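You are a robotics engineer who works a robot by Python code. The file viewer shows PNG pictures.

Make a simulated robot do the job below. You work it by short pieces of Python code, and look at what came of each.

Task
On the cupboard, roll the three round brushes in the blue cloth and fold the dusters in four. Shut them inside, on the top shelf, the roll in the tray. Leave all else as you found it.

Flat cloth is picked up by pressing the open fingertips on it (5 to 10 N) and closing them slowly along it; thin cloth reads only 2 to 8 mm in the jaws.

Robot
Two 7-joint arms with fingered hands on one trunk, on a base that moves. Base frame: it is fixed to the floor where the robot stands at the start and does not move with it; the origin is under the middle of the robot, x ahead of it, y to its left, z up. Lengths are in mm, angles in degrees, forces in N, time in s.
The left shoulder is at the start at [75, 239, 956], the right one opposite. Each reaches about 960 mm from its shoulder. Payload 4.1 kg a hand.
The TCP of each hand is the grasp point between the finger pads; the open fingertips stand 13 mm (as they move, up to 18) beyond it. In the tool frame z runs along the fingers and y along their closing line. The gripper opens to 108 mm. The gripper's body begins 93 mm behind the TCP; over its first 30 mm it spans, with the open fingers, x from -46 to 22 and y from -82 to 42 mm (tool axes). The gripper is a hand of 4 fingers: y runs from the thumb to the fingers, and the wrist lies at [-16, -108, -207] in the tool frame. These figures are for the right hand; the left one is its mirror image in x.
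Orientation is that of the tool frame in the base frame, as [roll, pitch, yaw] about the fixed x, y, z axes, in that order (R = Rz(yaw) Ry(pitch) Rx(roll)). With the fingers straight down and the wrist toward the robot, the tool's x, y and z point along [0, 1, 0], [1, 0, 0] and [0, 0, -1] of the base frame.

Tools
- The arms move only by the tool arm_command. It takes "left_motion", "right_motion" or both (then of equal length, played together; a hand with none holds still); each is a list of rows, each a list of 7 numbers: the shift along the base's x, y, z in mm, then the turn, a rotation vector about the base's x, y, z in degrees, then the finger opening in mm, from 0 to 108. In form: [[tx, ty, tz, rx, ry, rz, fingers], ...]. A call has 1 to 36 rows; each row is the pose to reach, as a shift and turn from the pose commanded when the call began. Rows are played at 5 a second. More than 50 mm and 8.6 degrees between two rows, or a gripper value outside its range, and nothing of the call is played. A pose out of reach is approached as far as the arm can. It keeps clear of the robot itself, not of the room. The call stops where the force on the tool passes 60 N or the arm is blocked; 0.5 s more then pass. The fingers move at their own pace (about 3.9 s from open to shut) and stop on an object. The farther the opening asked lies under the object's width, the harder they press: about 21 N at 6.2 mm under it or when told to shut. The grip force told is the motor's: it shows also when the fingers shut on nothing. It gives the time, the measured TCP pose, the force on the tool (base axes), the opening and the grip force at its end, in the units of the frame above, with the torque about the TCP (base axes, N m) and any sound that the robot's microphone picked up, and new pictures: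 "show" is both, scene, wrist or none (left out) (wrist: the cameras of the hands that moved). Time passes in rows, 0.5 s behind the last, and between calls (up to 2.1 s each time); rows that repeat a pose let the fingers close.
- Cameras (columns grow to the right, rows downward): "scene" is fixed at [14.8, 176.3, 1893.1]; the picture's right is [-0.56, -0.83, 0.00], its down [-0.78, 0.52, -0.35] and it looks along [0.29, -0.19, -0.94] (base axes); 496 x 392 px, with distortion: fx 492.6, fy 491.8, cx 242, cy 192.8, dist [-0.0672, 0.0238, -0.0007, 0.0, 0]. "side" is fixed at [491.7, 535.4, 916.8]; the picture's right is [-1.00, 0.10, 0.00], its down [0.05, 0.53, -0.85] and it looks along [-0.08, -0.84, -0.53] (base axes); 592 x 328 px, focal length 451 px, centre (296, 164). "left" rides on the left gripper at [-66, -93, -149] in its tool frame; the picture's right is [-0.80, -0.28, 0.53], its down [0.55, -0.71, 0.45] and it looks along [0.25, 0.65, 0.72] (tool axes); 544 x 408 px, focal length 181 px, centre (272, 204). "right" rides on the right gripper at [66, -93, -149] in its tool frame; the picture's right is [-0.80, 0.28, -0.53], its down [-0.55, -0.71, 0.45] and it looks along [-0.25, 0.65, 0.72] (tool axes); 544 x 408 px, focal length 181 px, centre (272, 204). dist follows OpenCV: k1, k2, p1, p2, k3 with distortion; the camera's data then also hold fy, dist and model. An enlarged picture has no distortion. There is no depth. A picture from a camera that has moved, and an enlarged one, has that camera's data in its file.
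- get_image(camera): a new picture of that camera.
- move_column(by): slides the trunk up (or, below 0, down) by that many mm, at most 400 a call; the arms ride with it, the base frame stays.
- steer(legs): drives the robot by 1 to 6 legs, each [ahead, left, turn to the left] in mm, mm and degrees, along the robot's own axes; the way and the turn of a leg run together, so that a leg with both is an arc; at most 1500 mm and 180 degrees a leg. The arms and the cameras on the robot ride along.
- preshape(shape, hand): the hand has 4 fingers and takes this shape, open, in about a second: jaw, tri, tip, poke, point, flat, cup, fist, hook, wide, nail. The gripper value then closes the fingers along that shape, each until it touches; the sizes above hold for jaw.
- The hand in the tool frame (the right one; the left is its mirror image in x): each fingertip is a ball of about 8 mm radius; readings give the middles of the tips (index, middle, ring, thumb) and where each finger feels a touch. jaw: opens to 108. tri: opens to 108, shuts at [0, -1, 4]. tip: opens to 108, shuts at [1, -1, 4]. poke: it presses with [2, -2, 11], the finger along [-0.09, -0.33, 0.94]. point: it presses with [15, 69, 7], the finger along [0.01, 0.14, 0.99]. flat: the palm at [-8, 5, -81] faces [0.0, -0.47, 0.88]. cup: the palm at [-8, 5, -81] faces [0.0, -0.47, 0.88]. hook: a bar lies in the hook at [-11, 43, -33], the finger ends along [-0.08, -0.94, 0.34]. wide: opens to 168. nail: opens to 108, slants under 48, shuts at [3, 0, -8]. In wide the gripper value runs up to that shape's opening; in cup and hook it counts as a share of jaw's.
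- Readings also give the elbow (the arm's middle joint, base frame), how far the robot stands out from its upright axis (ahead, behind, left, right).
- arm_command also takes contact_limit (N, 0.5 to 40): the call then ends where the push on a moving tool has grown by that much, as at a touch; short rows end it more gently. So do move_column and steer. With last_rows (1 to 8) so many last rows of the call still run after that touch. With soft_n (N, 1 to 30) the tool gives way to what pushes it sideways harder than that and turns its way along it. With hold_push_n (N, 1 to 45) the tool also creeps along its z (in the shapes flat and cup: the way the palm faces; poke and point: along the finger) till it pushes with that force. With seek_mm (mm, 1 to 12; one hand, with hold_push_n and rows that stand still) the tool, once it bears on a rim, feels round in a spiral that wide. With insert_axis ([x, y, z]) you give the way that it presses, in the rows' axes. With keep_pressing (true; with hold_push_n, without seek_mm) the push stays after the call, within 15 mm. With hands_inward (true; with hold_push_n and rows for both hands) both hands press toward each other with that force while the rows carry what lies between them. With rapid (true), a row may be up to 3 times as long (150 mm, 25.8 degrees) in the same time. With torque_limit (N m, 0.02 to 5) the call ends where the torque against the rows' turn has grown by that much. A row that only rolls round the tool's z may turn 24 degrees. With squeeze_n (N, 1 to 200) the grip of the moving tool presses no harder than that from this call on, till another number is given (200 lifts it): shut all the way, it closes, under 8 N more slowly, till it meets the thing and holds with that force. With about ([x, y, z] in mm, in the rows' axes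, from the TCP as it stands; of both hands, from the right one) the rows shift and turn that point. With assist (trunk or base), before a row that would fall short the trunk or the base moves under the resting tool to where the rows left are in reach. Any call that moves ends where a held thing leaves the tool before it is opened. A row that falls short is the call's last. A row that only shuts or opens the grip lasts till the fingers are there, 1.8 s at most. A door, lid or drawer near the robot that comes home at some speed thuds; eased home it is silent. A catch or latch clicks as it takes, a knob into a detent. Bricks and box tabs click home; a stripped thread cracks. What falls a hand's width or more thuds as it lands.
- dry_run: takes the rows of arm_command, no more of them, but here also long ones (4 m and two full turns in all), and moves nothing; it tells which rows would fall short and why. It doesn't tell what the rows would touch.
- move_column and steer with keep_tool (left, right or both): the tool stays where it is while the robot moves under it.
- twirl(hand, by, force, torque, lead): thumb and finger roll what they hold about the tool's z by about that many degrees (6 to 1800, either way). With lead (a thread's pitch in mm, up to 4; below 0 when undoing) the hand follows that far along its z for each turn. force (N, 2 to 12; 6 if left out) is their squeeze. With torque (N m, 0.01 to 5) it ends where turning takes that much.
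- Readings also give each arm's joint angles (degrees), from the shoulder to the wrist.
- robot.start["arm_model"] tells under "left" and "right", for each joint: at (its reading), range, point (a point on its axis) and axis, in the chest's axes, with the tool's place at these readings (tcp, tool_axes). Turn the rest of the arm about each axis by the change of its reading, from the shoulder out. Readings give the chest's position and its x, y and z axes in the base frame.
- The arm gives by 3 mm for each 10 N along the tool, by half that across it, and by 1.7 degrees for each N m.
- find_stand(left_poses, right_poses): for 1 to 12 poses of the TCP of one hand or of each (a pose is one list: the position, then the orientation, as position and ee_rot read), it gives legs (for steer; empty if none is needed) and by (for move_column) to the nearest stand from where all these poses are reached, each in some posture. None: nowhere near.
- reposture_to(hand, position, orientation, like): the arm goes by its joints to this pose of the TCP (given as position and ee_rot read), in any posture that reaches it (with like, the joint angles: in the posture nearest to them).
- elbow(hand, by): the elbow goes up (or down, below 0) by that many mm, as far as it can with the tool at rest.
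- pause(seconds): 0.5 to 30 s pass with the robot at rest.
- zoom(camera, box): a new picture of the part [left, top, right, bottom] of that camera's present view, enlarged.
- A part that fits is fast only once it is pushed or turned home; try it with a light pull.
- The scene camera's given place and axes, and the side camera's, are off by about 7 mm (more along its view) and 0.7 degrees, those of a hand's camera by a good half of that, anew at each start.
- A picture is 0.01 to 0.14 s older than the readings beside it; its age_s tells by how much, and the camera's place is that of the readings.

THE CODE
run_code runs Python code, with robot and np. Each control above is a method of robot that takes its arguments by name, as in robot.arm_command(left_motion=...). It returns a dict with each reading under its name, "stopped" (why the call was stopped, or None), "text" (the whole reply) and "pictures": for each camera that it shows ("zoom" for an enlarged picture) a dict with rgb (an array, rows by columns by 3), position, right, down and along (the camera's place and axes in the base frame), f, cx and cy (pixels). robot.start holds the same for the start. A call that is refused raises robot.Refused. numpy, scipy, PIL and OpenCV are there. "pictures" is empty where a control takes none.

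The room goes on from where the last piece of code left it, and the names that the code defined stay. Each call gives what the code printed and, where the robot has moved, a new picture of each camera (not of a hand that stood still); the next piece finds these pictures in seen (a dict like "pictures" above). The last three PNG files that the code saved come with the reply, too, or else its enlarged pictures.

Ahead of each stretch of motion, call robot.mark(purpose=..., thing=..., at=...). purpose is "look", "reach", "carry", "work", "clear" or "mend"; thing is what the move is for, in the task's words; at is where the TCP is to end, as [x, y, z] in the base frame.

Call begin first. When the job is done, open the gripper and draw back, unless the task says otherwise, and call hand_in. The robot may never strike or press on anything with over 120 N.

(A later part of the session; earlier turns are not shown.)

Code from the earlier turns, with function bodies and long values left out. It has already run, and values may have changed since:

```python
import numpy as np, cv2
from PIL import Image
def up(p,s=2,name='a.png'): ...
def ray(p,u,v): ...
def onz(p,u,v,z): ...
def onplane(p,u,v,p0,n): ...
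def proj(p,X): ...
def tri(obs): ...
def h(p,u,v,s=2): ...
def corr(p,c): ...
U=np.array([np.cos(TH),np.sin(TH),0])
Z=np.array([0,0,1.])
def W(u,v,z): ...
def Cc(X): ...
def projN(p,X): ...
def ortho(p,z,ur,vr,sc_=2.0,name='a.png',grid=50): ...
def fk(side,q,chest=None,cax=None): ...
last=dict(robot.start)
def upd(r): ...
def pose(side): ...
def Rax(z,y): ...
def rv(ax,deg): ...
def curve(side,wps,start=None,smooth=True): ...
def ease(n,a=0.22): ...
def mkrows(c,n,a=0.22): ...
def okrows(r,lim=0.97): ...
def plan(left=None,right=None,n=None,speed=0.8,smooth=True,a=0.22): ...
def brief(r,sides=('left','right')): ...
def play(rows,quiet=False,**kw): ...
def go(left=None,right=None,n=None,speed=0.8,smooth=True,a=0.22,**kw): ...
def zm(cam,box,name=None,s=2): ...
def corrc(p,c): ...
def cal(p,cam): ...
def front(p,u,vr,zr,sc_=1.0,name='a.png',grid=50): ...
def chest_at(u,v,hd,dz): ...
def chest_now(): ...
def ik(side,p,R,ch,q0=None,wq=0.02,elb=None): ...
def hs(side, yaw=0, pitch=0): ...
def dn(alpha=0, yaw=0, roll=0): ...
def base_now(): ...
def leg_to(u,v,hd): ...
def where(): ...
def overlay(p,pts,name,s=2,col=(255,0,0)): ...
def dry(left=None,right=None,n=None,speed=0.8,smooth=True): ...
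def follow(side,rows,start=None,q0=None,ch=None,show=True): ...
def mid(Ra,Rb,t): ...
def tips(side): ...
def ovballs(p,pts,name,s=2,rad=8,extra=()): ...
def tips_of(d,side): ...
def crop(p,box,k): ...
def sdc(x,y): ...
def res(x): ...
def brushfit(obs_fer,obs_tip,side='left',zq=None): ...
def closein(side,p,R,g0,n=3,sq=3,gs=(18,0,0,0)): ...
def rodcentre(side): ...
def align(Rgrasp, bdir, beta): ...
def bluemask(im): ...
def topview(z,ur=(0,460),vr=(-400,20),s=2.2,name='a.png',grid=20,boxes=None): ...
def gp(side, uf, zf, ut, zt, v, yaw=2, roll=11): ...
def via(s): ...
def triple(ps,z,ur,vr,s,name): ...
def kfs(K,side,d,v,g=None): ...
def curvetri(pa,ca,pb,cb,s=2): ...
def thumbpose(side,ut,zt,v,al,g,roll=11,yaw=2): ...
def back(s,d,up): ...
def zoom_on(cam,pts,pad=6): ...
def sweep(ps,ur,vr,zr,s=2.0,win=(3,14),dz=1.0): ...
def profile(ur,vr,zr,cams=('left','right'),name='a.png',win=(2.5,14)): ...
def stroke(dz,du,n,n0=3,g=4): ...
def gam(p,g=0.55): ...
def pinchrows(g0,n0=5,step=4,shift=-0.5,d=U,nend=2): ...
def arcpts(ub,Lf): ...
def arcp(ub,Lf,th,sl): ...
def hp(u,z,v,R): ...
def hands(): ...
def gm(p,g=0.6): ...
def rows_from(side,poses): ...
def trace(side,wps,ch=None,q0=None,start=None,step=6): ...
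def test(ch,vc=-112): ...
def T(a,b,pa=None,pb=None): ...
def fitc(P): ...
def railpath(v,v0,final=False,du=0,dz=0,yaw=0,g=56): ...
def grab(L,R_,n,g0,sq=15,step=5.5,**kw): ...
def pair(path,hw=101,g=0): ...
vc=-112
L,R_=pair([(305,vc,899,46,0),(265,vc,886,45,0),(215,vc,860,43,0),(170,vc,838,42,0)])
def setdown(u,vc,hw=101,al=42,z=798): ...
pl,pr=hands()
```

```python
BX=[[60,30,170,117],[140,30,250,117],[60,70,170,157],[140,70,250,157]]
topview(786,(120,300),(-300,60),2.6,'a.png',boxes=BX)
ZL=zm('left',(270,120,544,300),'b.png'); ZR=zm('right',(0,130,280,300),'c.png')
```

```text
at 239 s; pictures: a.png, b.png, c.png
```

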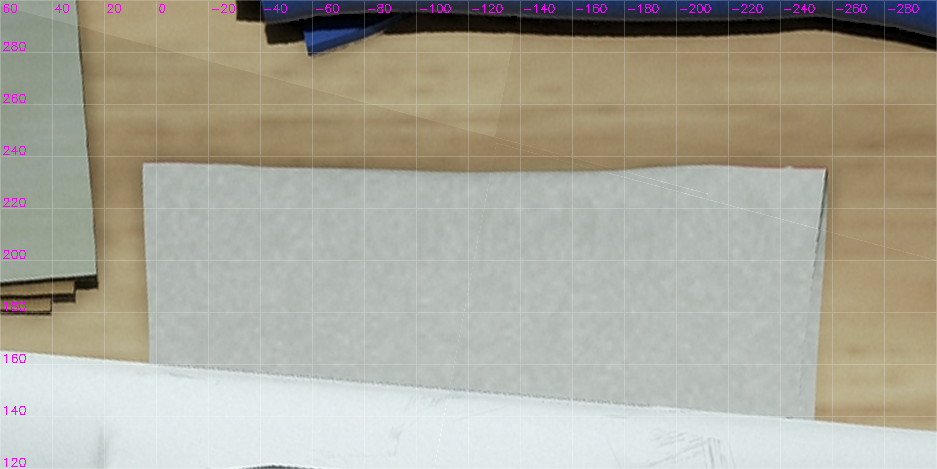

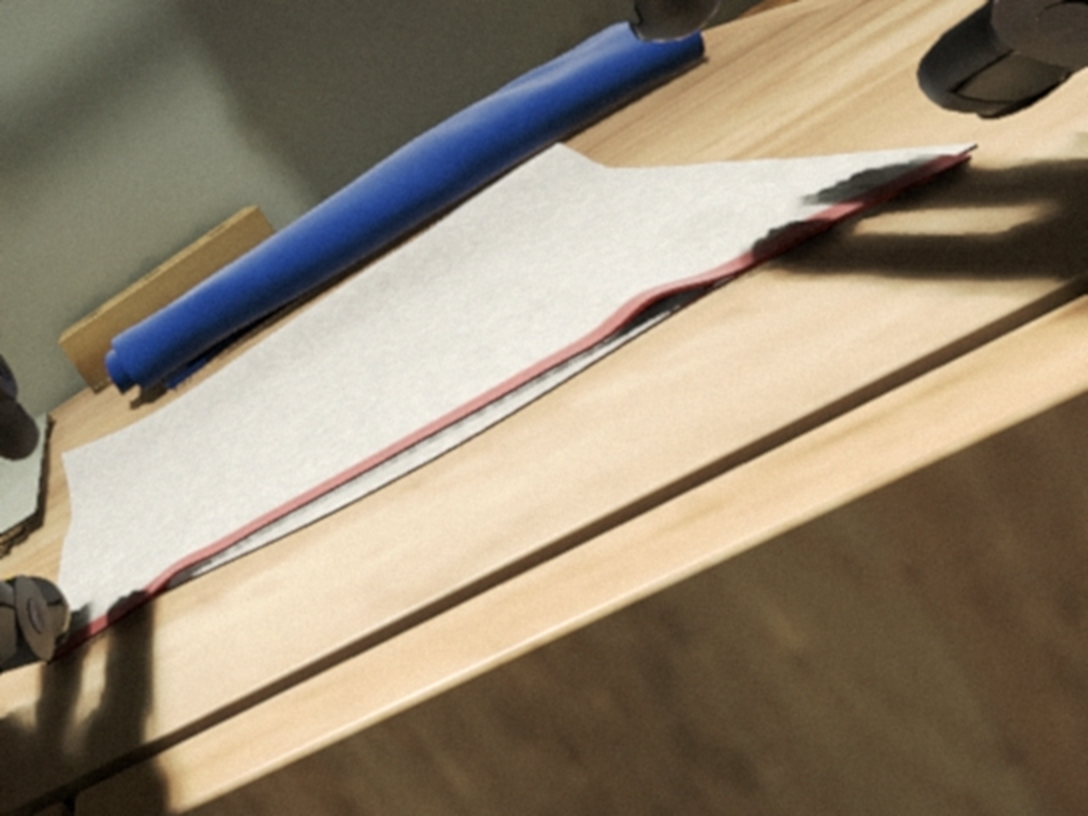

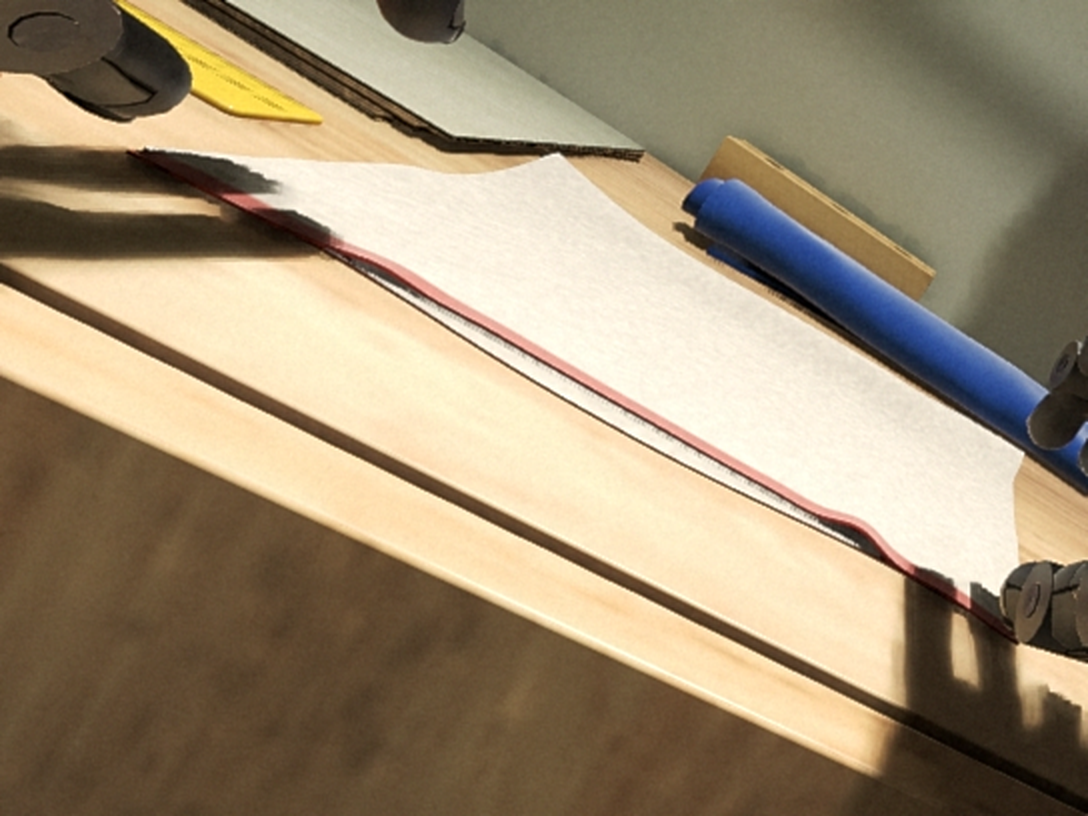

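```python
def tocenter(un,uf,vn,vf,g=58,z=826):
    L=[(W(un-25,vn+92,872),dn(26,-18,0),40),(W(un-4,vn+45,868),dn(9,-58,0),52),(W(un,vn,z+16),dn(0,-88,0),g),(W(un,vn,z),dn(0,-90,0),g)]
    R_=[(W(un+15,vf-92,876),dn(26,18,0),40),(W(uf-30,vf-48,870),dn(9,58,0),52),(W(uf,vf,z+16),dn(0,88,0),g),(W(uf,vf,z),dn(0,90,0),g)]
    return L,R_
L,R_=tocenter(85,206,-121,-124)
rows=plan(L,R_); dry(L,R_); follow('right',rows['right']); follow('left',rows['left']);
```

```text
17 rows: every row is in reach
   [ -5.  22. -57. 117. -63. -59.  75.] 0.0 0.0 [-357. -508.  867.] [-165. -245.  930.]
   [ 10.  30. -56. 128. -27. -65.  57.] 0.0 0.0 [-255. -554.  895.] [ -90. -284. 1006.]
   [ 25.  39. -57. 126.   3. -58.  47.] 0.0 0.0 [-159. -595.  959.] [  -1. -306. 1035.]
   [ 43.  44. -64. 117.  34. -48.  31.] 0.0 0.0 [ -74. -600. 1040.] [  93. -303. 1054.]
   [ 58.  40. -71. 105.  66. -43.   2.] 0.0 0.0 [  -7. -556. 1100.] [ 174. -267. 1061.]
   [ 63.  33. -72.  92.  85. -49. -25.] 0.0 0.0 [  19. -505. 1109.] [ 219. -233. 1046.]
   [ 62.  32. -72.  90.  86. -49. -29.] 0.0 0.0 [  18. -500. 1103.] [ 222. -232. 1033.]
   [ -6.  32. -56. 121. -62. -58.  81.] 0.0 0.0 [-359.  275.  894.] [-170.    4.  928.]
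   [  6.  42. -58. 133. -31. -62.  66.] 0.0 0.0 [-281.  327.  932.] [-124.   39. 1001.]
   [ 20.  52. -63. 135.  -6. -55.  57.] 0.0 0.0 [-204.  367.  997.] [ -67.   61. 1031.]
   [ 38.  57. -72. 132.  21. -45.  43.] 0.0 0.0 [-123.  371. 1069.] [   3.   56. 1052.]
   [ 56.  54. -83. 126.  46. -38.  22.] 0.0 0.0 [ -48.  336. 1131.] [  62.   20. 1059.]
   [ 67.  49. -92. 120.  67. -34.   0.] 0.0 0.0 [  -3.  293. 1166.] [  98.  -12. 1046.]
   [ 67.  48. -93. 118.  68. -33.  -3.] 0.0 0.0 [  -2.  289. 1162.] [ 101.  -13. 1033.]
at 239 s; pictures: scene, side
```

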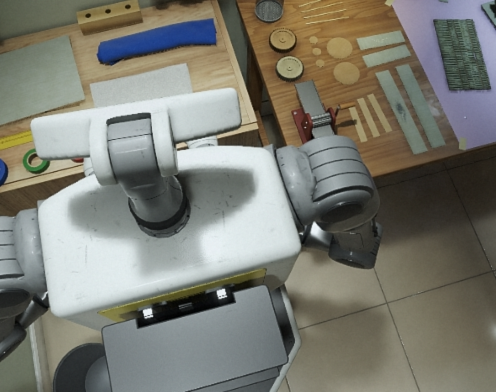

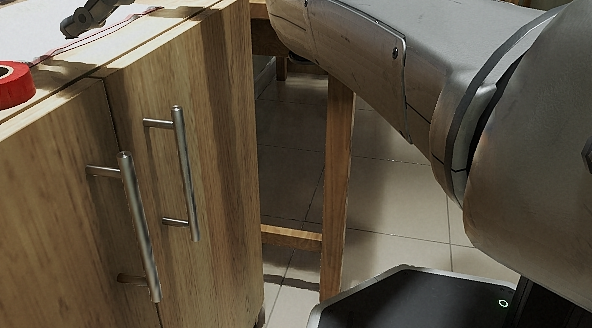

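```python
robot.mark(purpose='reach',thing='white duster, centre line',at=W(206,-124,795).tolist())
r=play(rows)
pl,pr=hands()
triple([gm(pl,0.9),gm(pr,0.9)],785,(20,280),(-280,60),2,'b.png')
print([Cc(t).round(1) for t in tips('right')],[Cc(t).round(1) for t in tips('left')])
```

```text
t 243.0 stopped None
left C [  84.4 -120.8  825.6] rot [179.8, 0.1, -19.9] F [2.4, 1.1, 3.2] w 56.8 gf 0.1 q [66.1, 48.2, -92.0, 118.8, 66.8, -33.1, -2.2] elb [  -4.4  291.6 1160. ]
right C [ 206.3 -123.4  826.1] rot [180.0, -0.1, 160.3] F [-1.6, -3.5, 0.2] w 56.8 gf 0.0 q [64.0, 33.1, -74.7, 91.2, 87.2, -47.1, -27.7] elb [  21.6 -503.  1115. ]
  | left joints allow a turn about the tool's z of: [80.0, -110.0]
  | right joints allow a turn about the tool's z of: [70.0, -140.0]
  | stops so far: 2
[array([196.3, -87.1, 822.6]), array([215.7, -87.6, 821.3]), array([ 233.6, -131.8,  886. ]), array([ 210.5, -160.2,  823.2])] [array([  73.9, -156.6,  821.6]), array([  93.3, -156.6,  821.9]), array([ 111. , -112.2,  885.6]), array([ 89.4, -83.9, 822.1])]
at 243 s; pictures: scene, right, left, side, b.png
```

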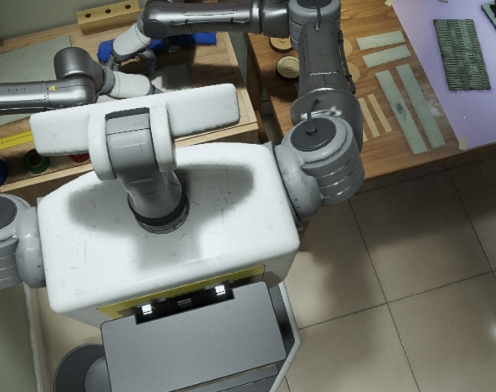

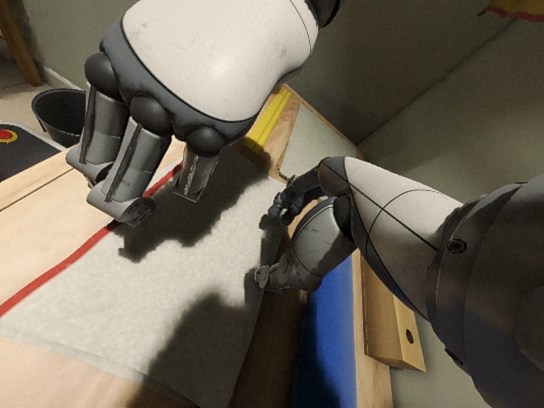

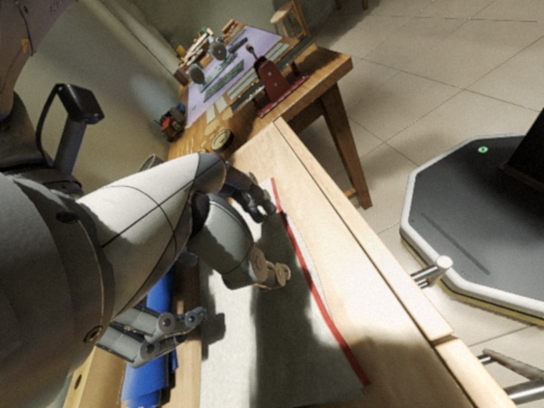

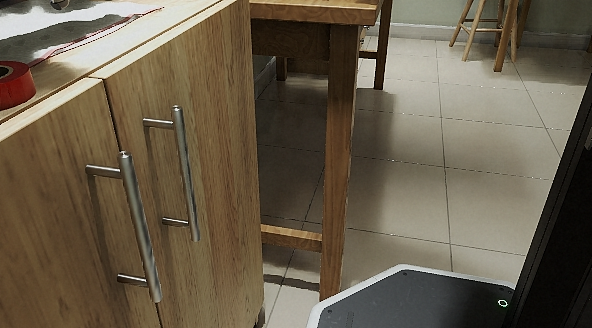

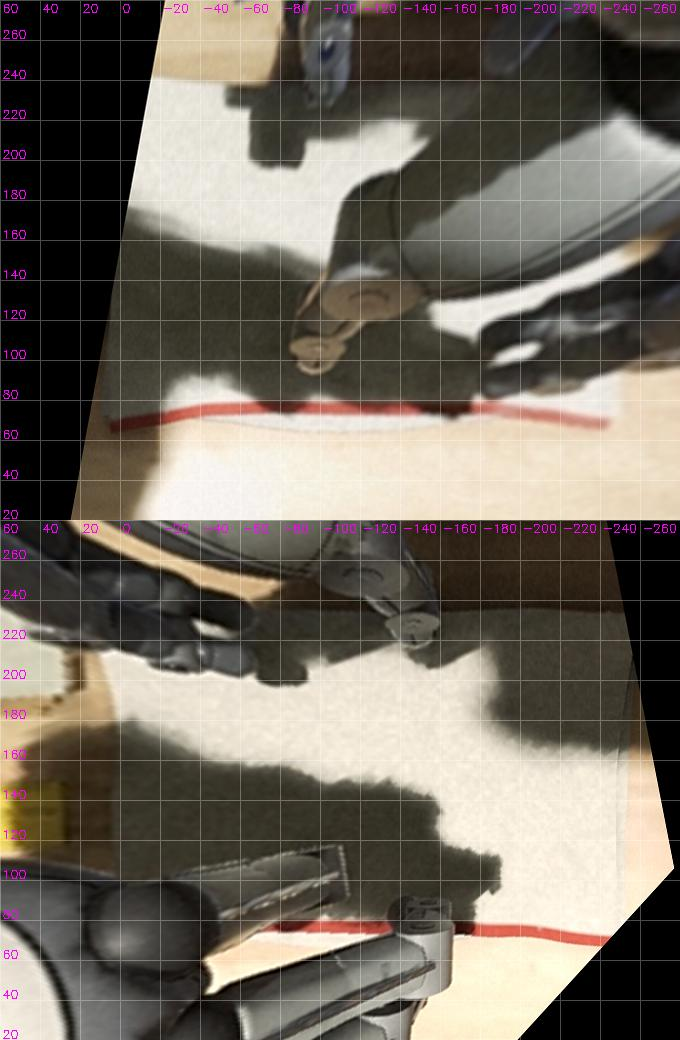

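```python
r=go([(W(94,-121,796.5),dn(0,-90,0),58)],[(W(209,-124,796.5),dn(0,90,0),58)],n=3)
pr_=pinchrows(58,5,4,0,U,2)
r=play({'left':pr_,'right':pr_},hold_push_n=6.5,squeeze_n=18)
print(last['left_fingertips'],last['right_fingertips'])
ZL=zm('left',(190,150,400,340),'a.png'); ZR=zm('right',(0,130,340,400),'b.png'); zs=zm('side',(0,0,200,110),'c.png')
```

```text
t 244.0 stopped None
left C [  94.9 -121.   796.7] rot [-179.8, -0.2, -19.9] F [4.3, 0.7, 3.1] w 56.8 gf 0.2 q [64.5, 45.9, -93.0, 114.3, 66.7, -31.7, -4.8] elb [  -3.2  282.5 1144. ]
right C [ 208.6 -124.4  796.2] rot [180.0, -0.2, 160.3] F [-3.9, -3.5, 0.4] w 56.8 gf 0.0 q [62.0, 31.2, -75.1, 87.5, 86.9, -46.0, -30.7] elb [  17.6 -494.9 1098. ]
  | left joints allow a turn about the tool's z of: [70.0, -120.0]
  | right joints allow a turn about the tool's z of: [70.0, -80.0]
  | stops so far: 2
t 250.5 stopped None
left C [  94.9 -121.   793.9] rot [-179.9, -0.3, -19.8] F [5.4, 0.5, 8.2] w 10.6 gf 17.7 q [64.2, 45.7, -93.1, 113.8, 66.6, -31.4, -5.0] elb [  -3.8  281.2 1141. ]
right C [ 209.2 -123.9  793.2] rot [179.8, -0.1, 160.2] F [-3.2, -2.8, 6.1] w 9.6 gf 18.3 q [61.6, 30.8, -74.9, 86.6, 87.1, -45.9, -31.5] elb [  16.9 -493.  1095. ]
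  | left_mean force: [4.02, 0.11, 6.04]
  | right_mean force: [-1.9, -2.43, 5.94]
  | left joints allow a turn about the tool's z of: [70.0, -120.0]
  | right joints allow a turn about the tool's z of: [80.0, -80.0]
  | stops so far: 2
[[-10.4, 13.1, 3.2], [8.7, 12.1, 2.3], [26.3, -4.7, -71.4], [-2.5, -4.1, 1.0]] [[8.9, 12.2, 3.8], [-10.0, 12.3, 3.6], [-27.1, -3.6, -70.9], [1.8, -5.5, 0.7]]
at 251 s; pictures: scene, right, left, side, a.png, b.png, c.png
```

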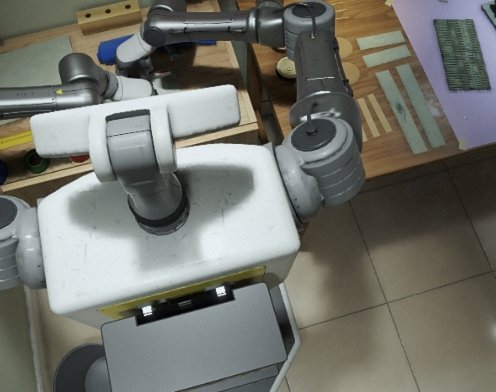

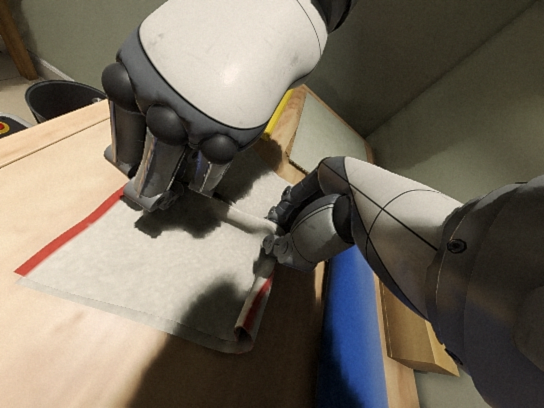

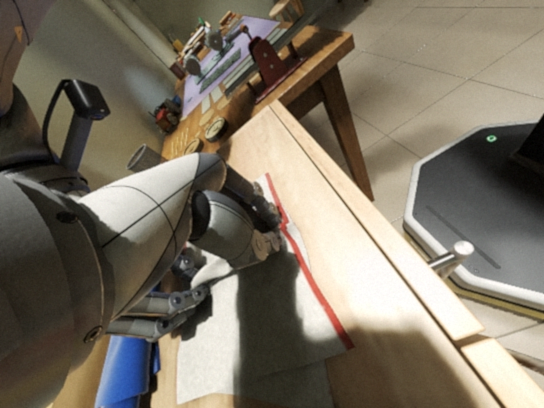

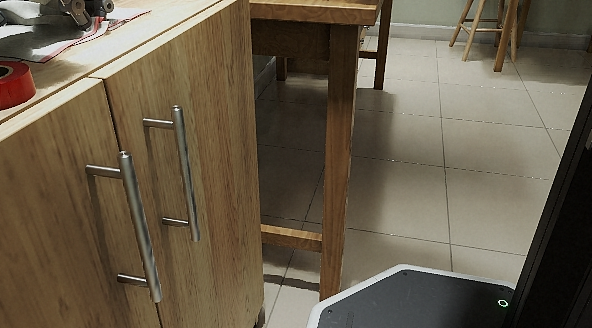

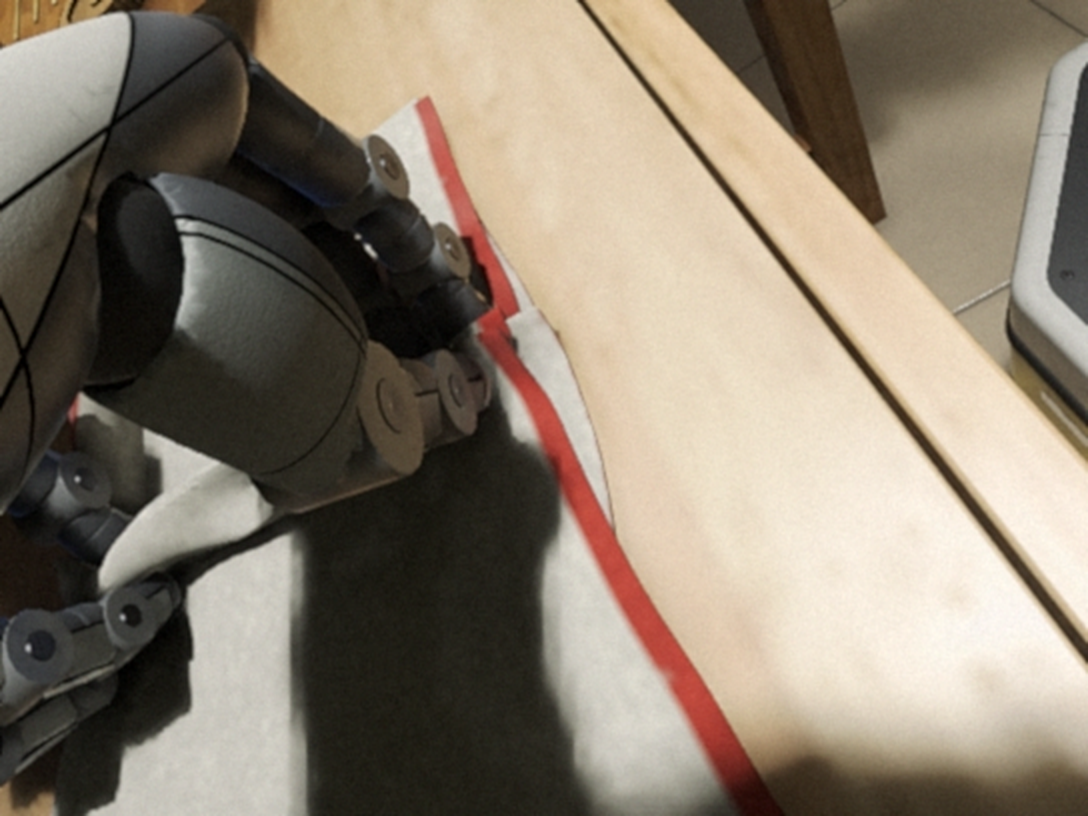

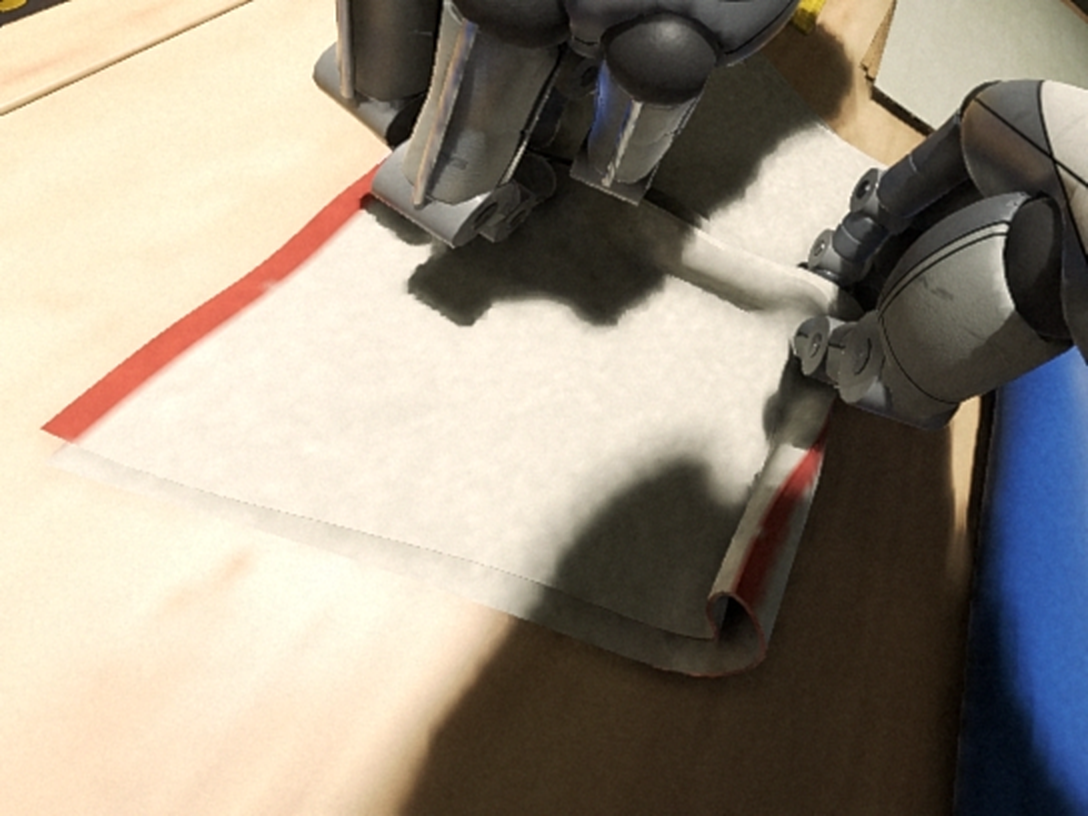

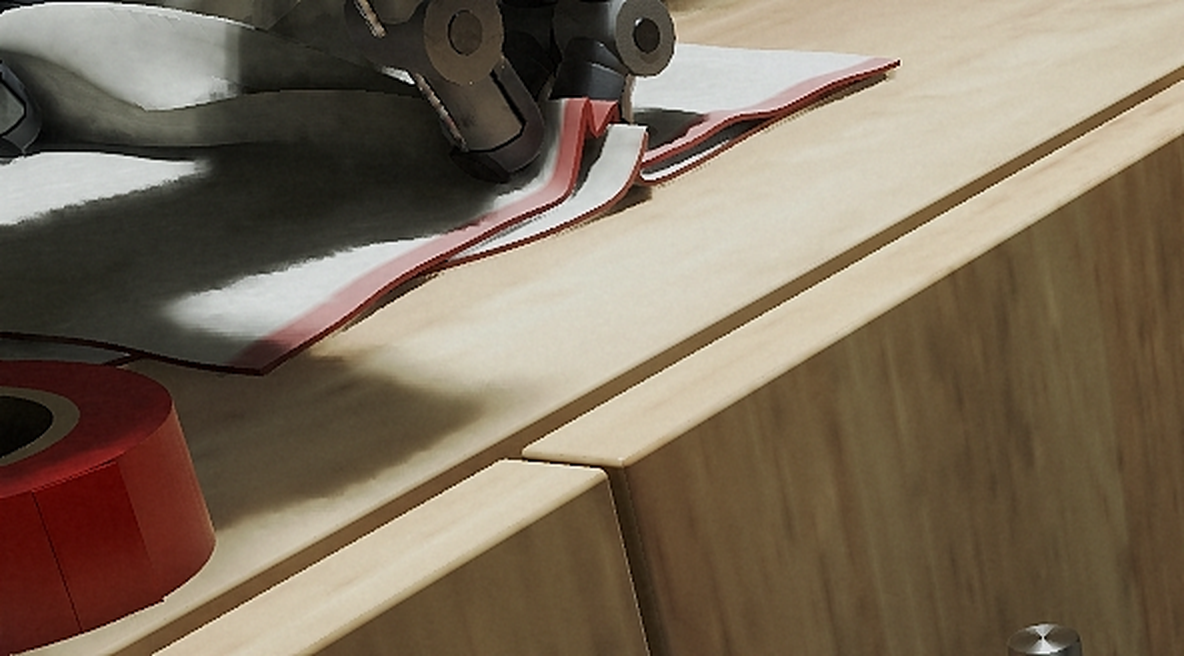

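```python
robot.mark(purpose='work',thing='white duster, second fold',at=W(207,-124,915).tolist())
r=go([(W(96,-121,815),dn(0,-90,0),0),(W(97,-122,915),dn(0,-90,0),0)],[(W(208,-124,815),dn(0,90,0),0),(W(206,-123,915),dn(0,90,0),0)],n=10)
ZL=zm('left',(150,130,440,400),'a.png'); ZR=zm('right',(0,130,340,400),'b.png'); zs=zm('side',(0,0,200,110),'c.png')
```

```text
t 253.0 stopped None
left C [  96.7 -121.3  913.9] rot [-179.7, 0.3, -19.8] F [3.4, -0.4, 3.1] w 10.6 gf 18.2 q [74.9, 52.3, -87.8, 123.6, 78.6, -37.5, -3.0] elb [   2.1  297.2 1223. ]
right C [ 205.7 -123.9  911.6] rot [-179.9, 0.2, 159.7] F [-0.7, -1.6, -3.3] w 9.2 gf 18.2 q [69.1, 37.4, -70.9, 98.5, 88.8, -52.0, -21.0] elb [  29.6 -519.2 1159. ]
  | left joints allow a turn about the tool's z of: [80.0, -150.0]
  | right joints allow a turn about the tool's z of: [80.0, -130.0]
  | stops so far: 2
at 254 s; pictures: scene, right, left, side, a.png, b.png, c.png
```

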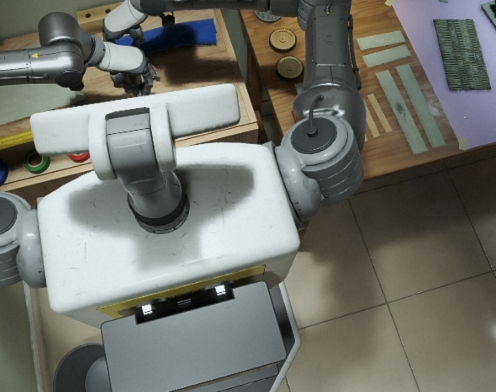

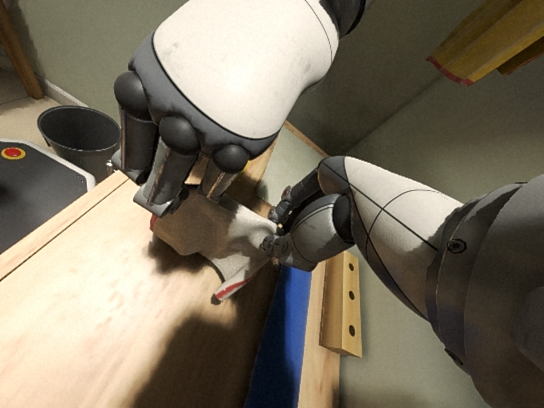

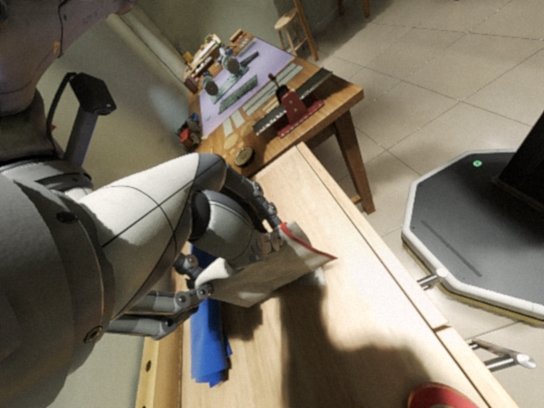

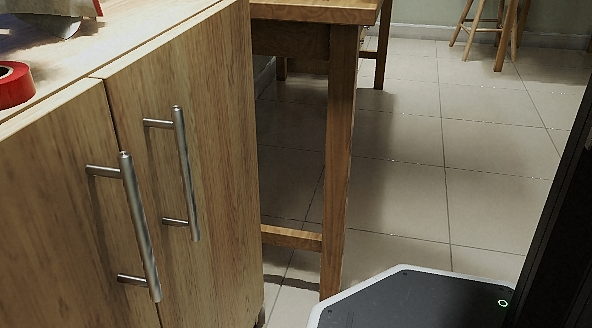

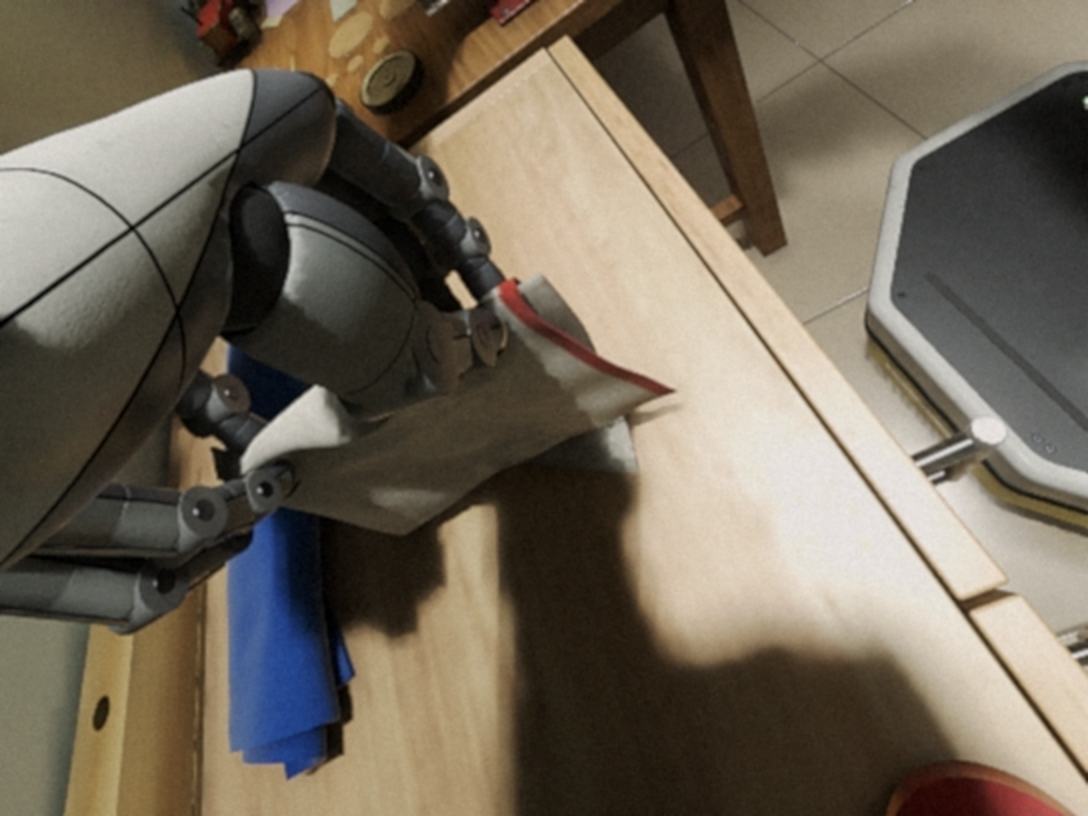

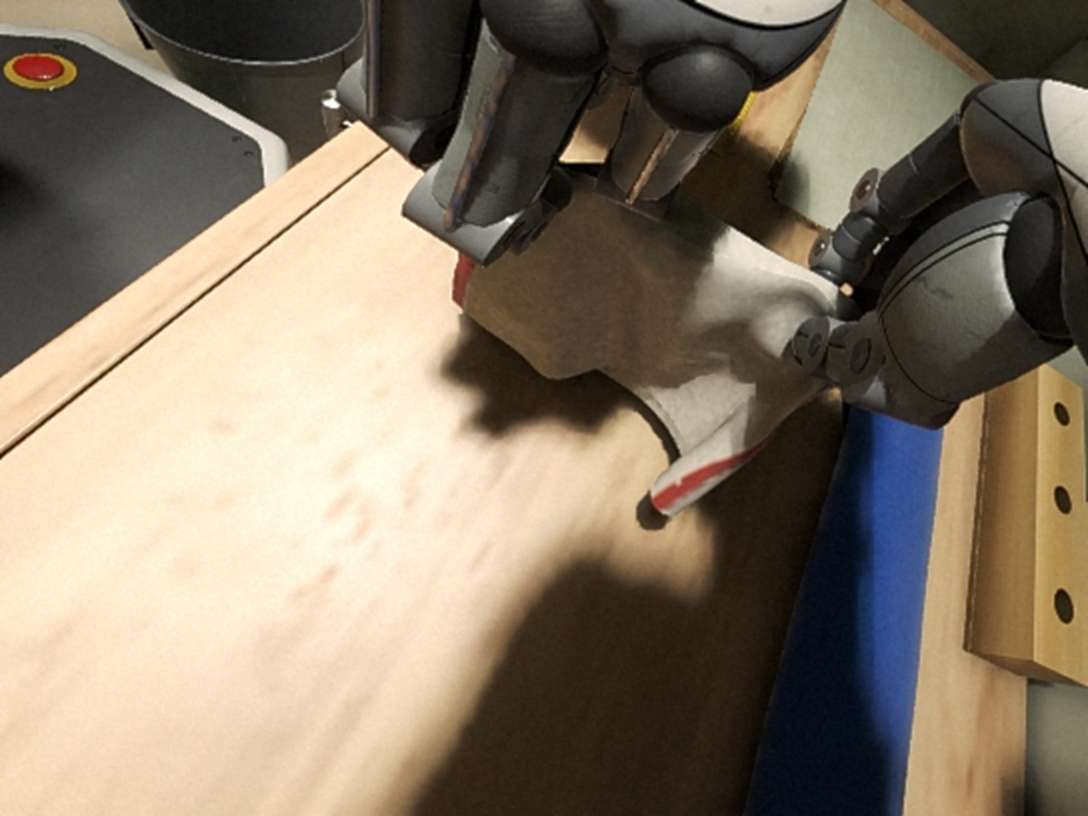

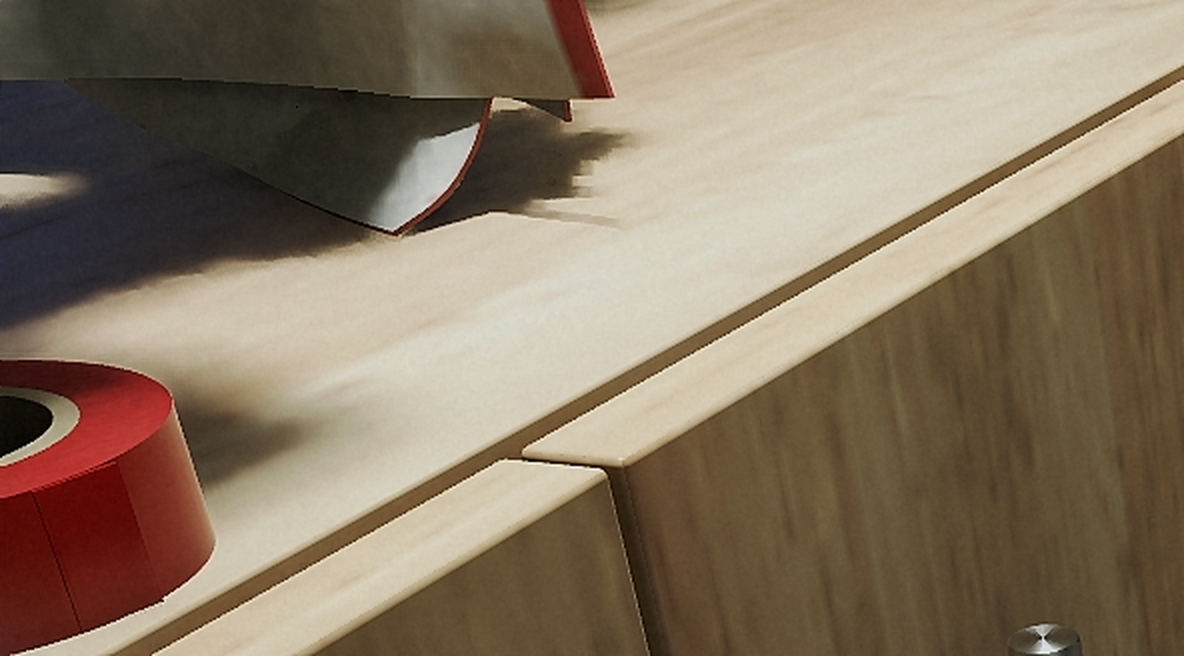

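```python
def lay2(un,gap,dz=0,vend=-372):
    P=[(un+62,-135,928,0),(un+9,-160,926,0),(un,-195,912,2),(un,-230,888,5),(un,-290,845,10),(un,vend+32,813+dz,14),(un,vend,800+dz,15)]
    L=[(W(u,v,z),dn(-t,-90,0),0) for u,v,z,t in P]; R_=[(W(u+gap,v,z),dn(t,90,0),0) for u,v,z,t in P]
    return L,R_
L,R_=lay2(-13,109)
rows=plan(L,R_,n=20); dry(L,R_,n=20); follow('right',rows['right']); follow('left',rows['left']);
```

```text
20 rows: every row is in reach
   [ 69.  38. -71. 100.  88. -52. -20.] 0.0 0.0 [  32. -523. 1158.] [ 213. -233. 1122.]
   [ 68.  43. -71. 111.  84. -51. -12.] 0.0 0.0 [  19. -554. 1163.] [ 168. -245. 1135.]
   [ 64.  49. -72. 123.  78. -50.  -7.] 0.0 0.0 [  -7. -596. 1158.] [ 117. -277. 1130.]
   [ 57.  57. -71. 124.  83. -44. -18.] 0.0 0.0 [ -50. -645. 1150.] [ 112. -347. 1091.]
   [ 50.  62. -69. 120.  93. -39. -35.] 0.0 0.0 [ -87. -675. 1141.] [ 112. -413. 1044.]
   [ 42.  65. -63. 113. 108. -40. -56.] 0.0 0.0 [-122. -695. 1125.] [ 112. -478.  998.]
   [ 37.  66. -58. 108. 116. -44. -69.] 0.0 0.0 [-144. -704. 1116.] [ 112. -524.  974.]
   [ 37.  66. -58. 107. 117. -44. -70.] 0.0 0.0 [-146. -705. 1115.] [ 112. -530.  972.]
   [ 75.  53. -88. 125.  77. -38.  -1.] 0.0 0.0 [   6.  299. 1221.] [ 107.  -15. 1124.]
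   [ 72.  52. -87. 133.  67. -41.  10.] 0.0 0.0 [   3.  302. 1208.] [  59.  -29. 1135.]
   [ 69.  47. -86. 138.  55. -48.  22.] 0.0 0.0 [  10.  280. 1172.] [   8.  -60. 1132.]
   [ 69.  35. -88. 131.  52. -53.  27.] 0.0 0.0 [  36.  208. 1143.] [   3. -131. 1108.]
   [ 70.  24. -90. 121.  52. -56.  28.] 0.0 0.0 [  47.  138. 1123.] [   3. -198. 1077.]
   [ 71.  13. -92. 109.  54. -57.  27.] 0.0 0.0 [  45.   68. 1109.] [   3. -267. 1047.]
   [ 72.   6. -93. 100.  57. -57.  25.] 0.0 0.0 [  36.   19. 1101.] [   3. -315. 1030.]
   [ 72.   5. -93.  99.  57. -57.  25.] 0.0 0.0 [  34.   13. 1101.] [   3. -321. 1028.]
at 254 s; pictures: scene, side
```

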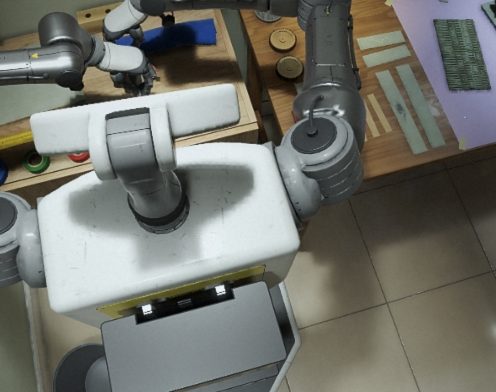

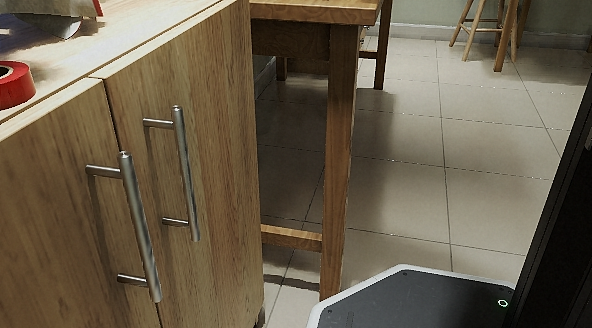

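```python
robot.mark(purpose='work',thing='white duster, second fold',at=W(96,-372,800).tolist())
r=play(rows)
ZL=zm('left',(150,130,440,400),'a.png'); ZR=zm('right',(0,60,340,340),'b.png')
```

```text
t 259.0 stopped None
left C [ -12.4 -372.3  800.1] rot [-165.5, -0.1, -20.1] F [3.7, 1.3, 1.4] w 10.2 gf 18.1 q [72.7, 5.4, -93.7, 99.3, 56.8, -56.0, 25.8] elb [  32.7   15.8 1107. ]
right C [  95.9 -373.   800.2] rot [165.1, 0.0, 160.5] F [-1.6, -1.3, 0.7] w 5.0 gf 18.4 q [38.6, 66.4, -60.0, 107.1, 118.2, -43.5, -70.5] elb [-145.3 -705.9 1123. ]
  | left joints allow a turn about the tool's z of: [70.0, -90.0]
  | right joints allow a turn about the tool's z of: [20.0, -140.0]
  | stops so far: 2
at 259 s; pictures: scene, right, left, side, a.png, b.png
```

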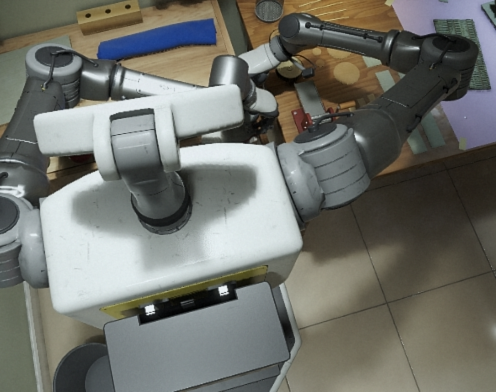

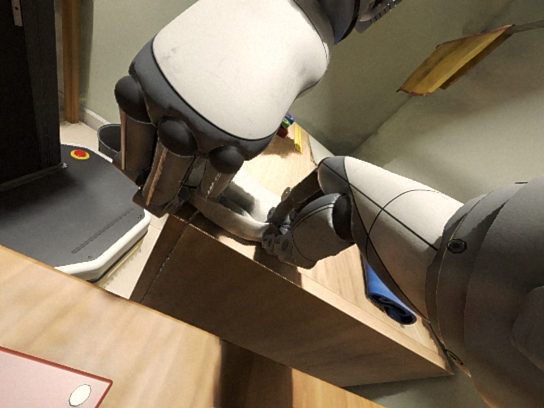

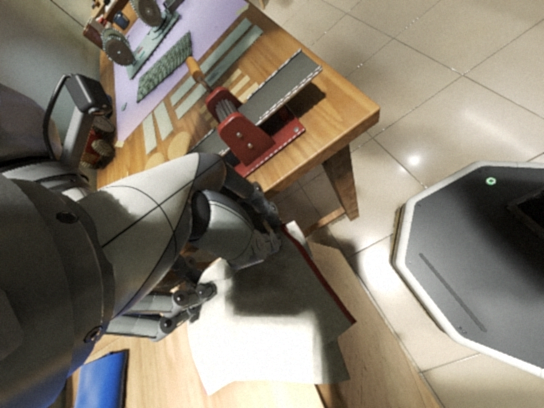

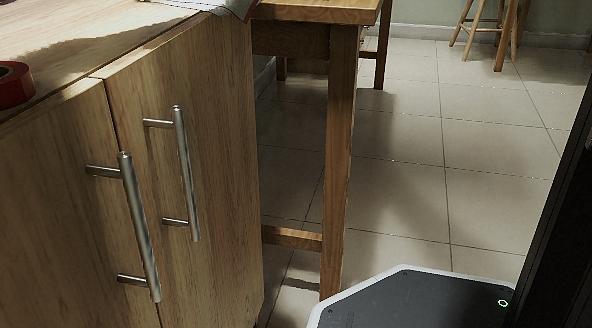

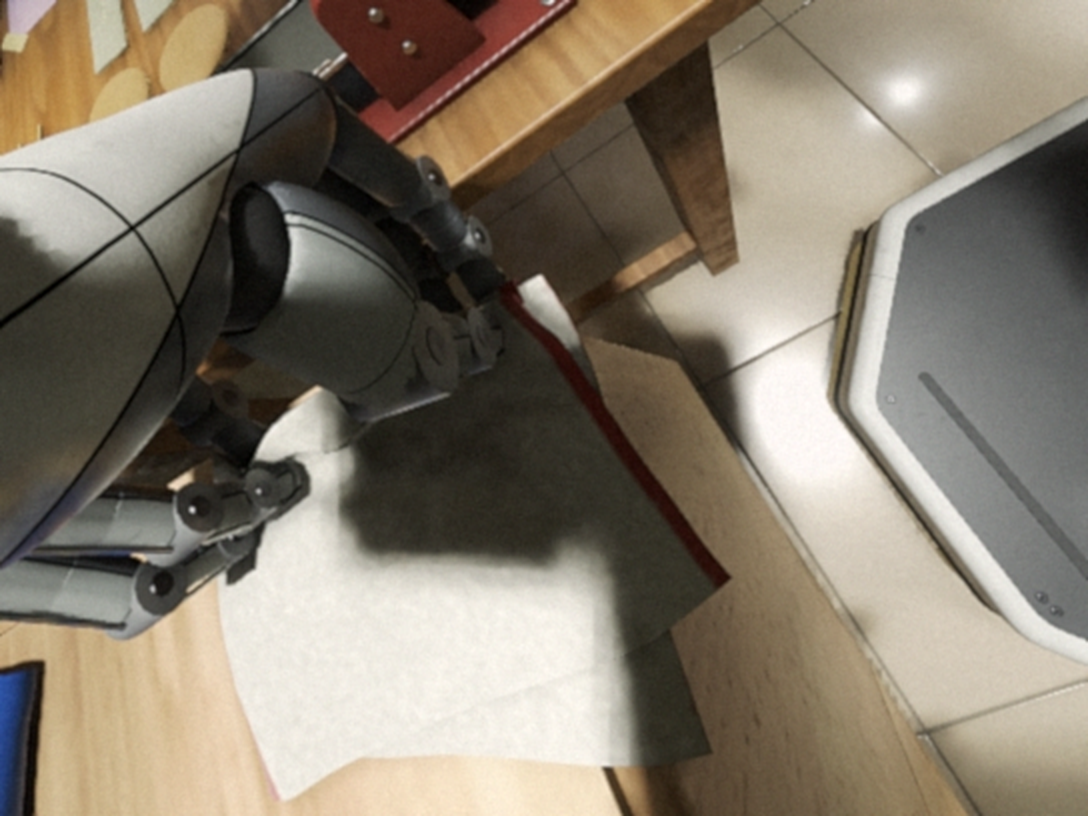

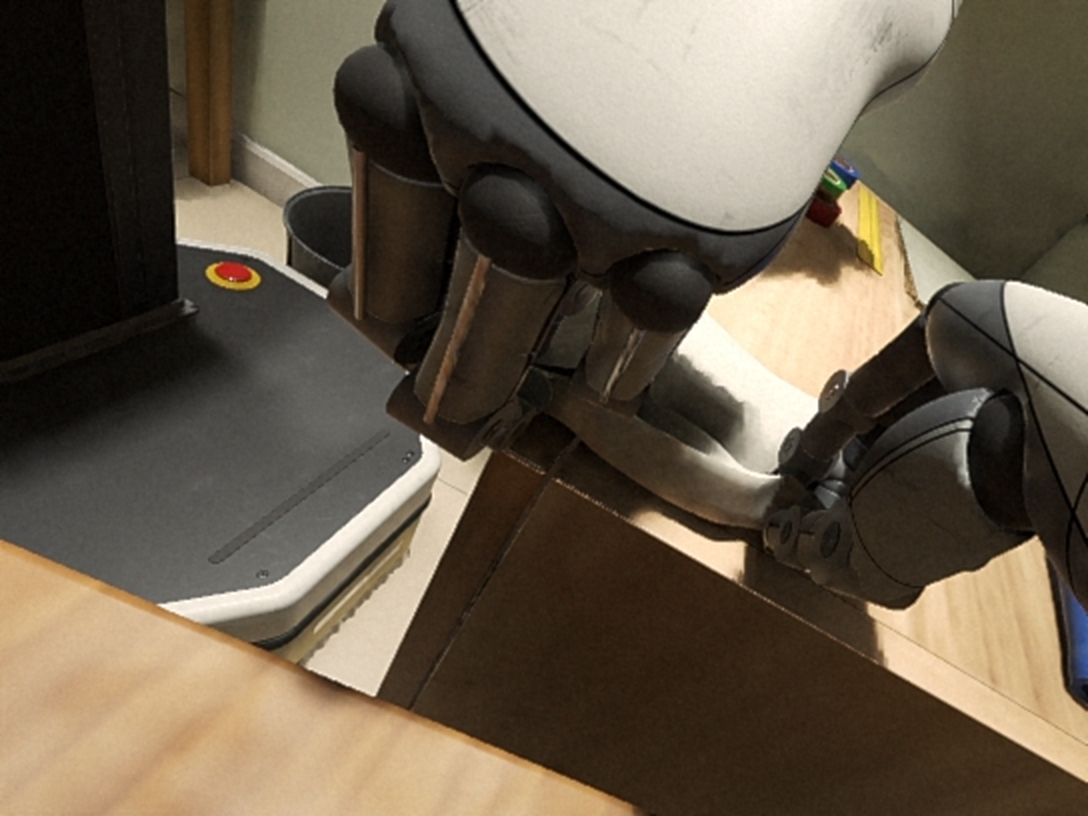

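```python
ZR=zm('right',(355,255,425,335))
Image.fromarray(cv2.resize(gam(ZR,0.45),None,fx=2,fy=2,interpolation=cv2.INTER_CUBIC)).save('a.png')
pl,pr=hands()
ortho(gm(pl,0.8),786,(-80,180),(-420,-200),3,'b.png',20);
```

```text
at 259 s; pictures: a.png, b.png
```

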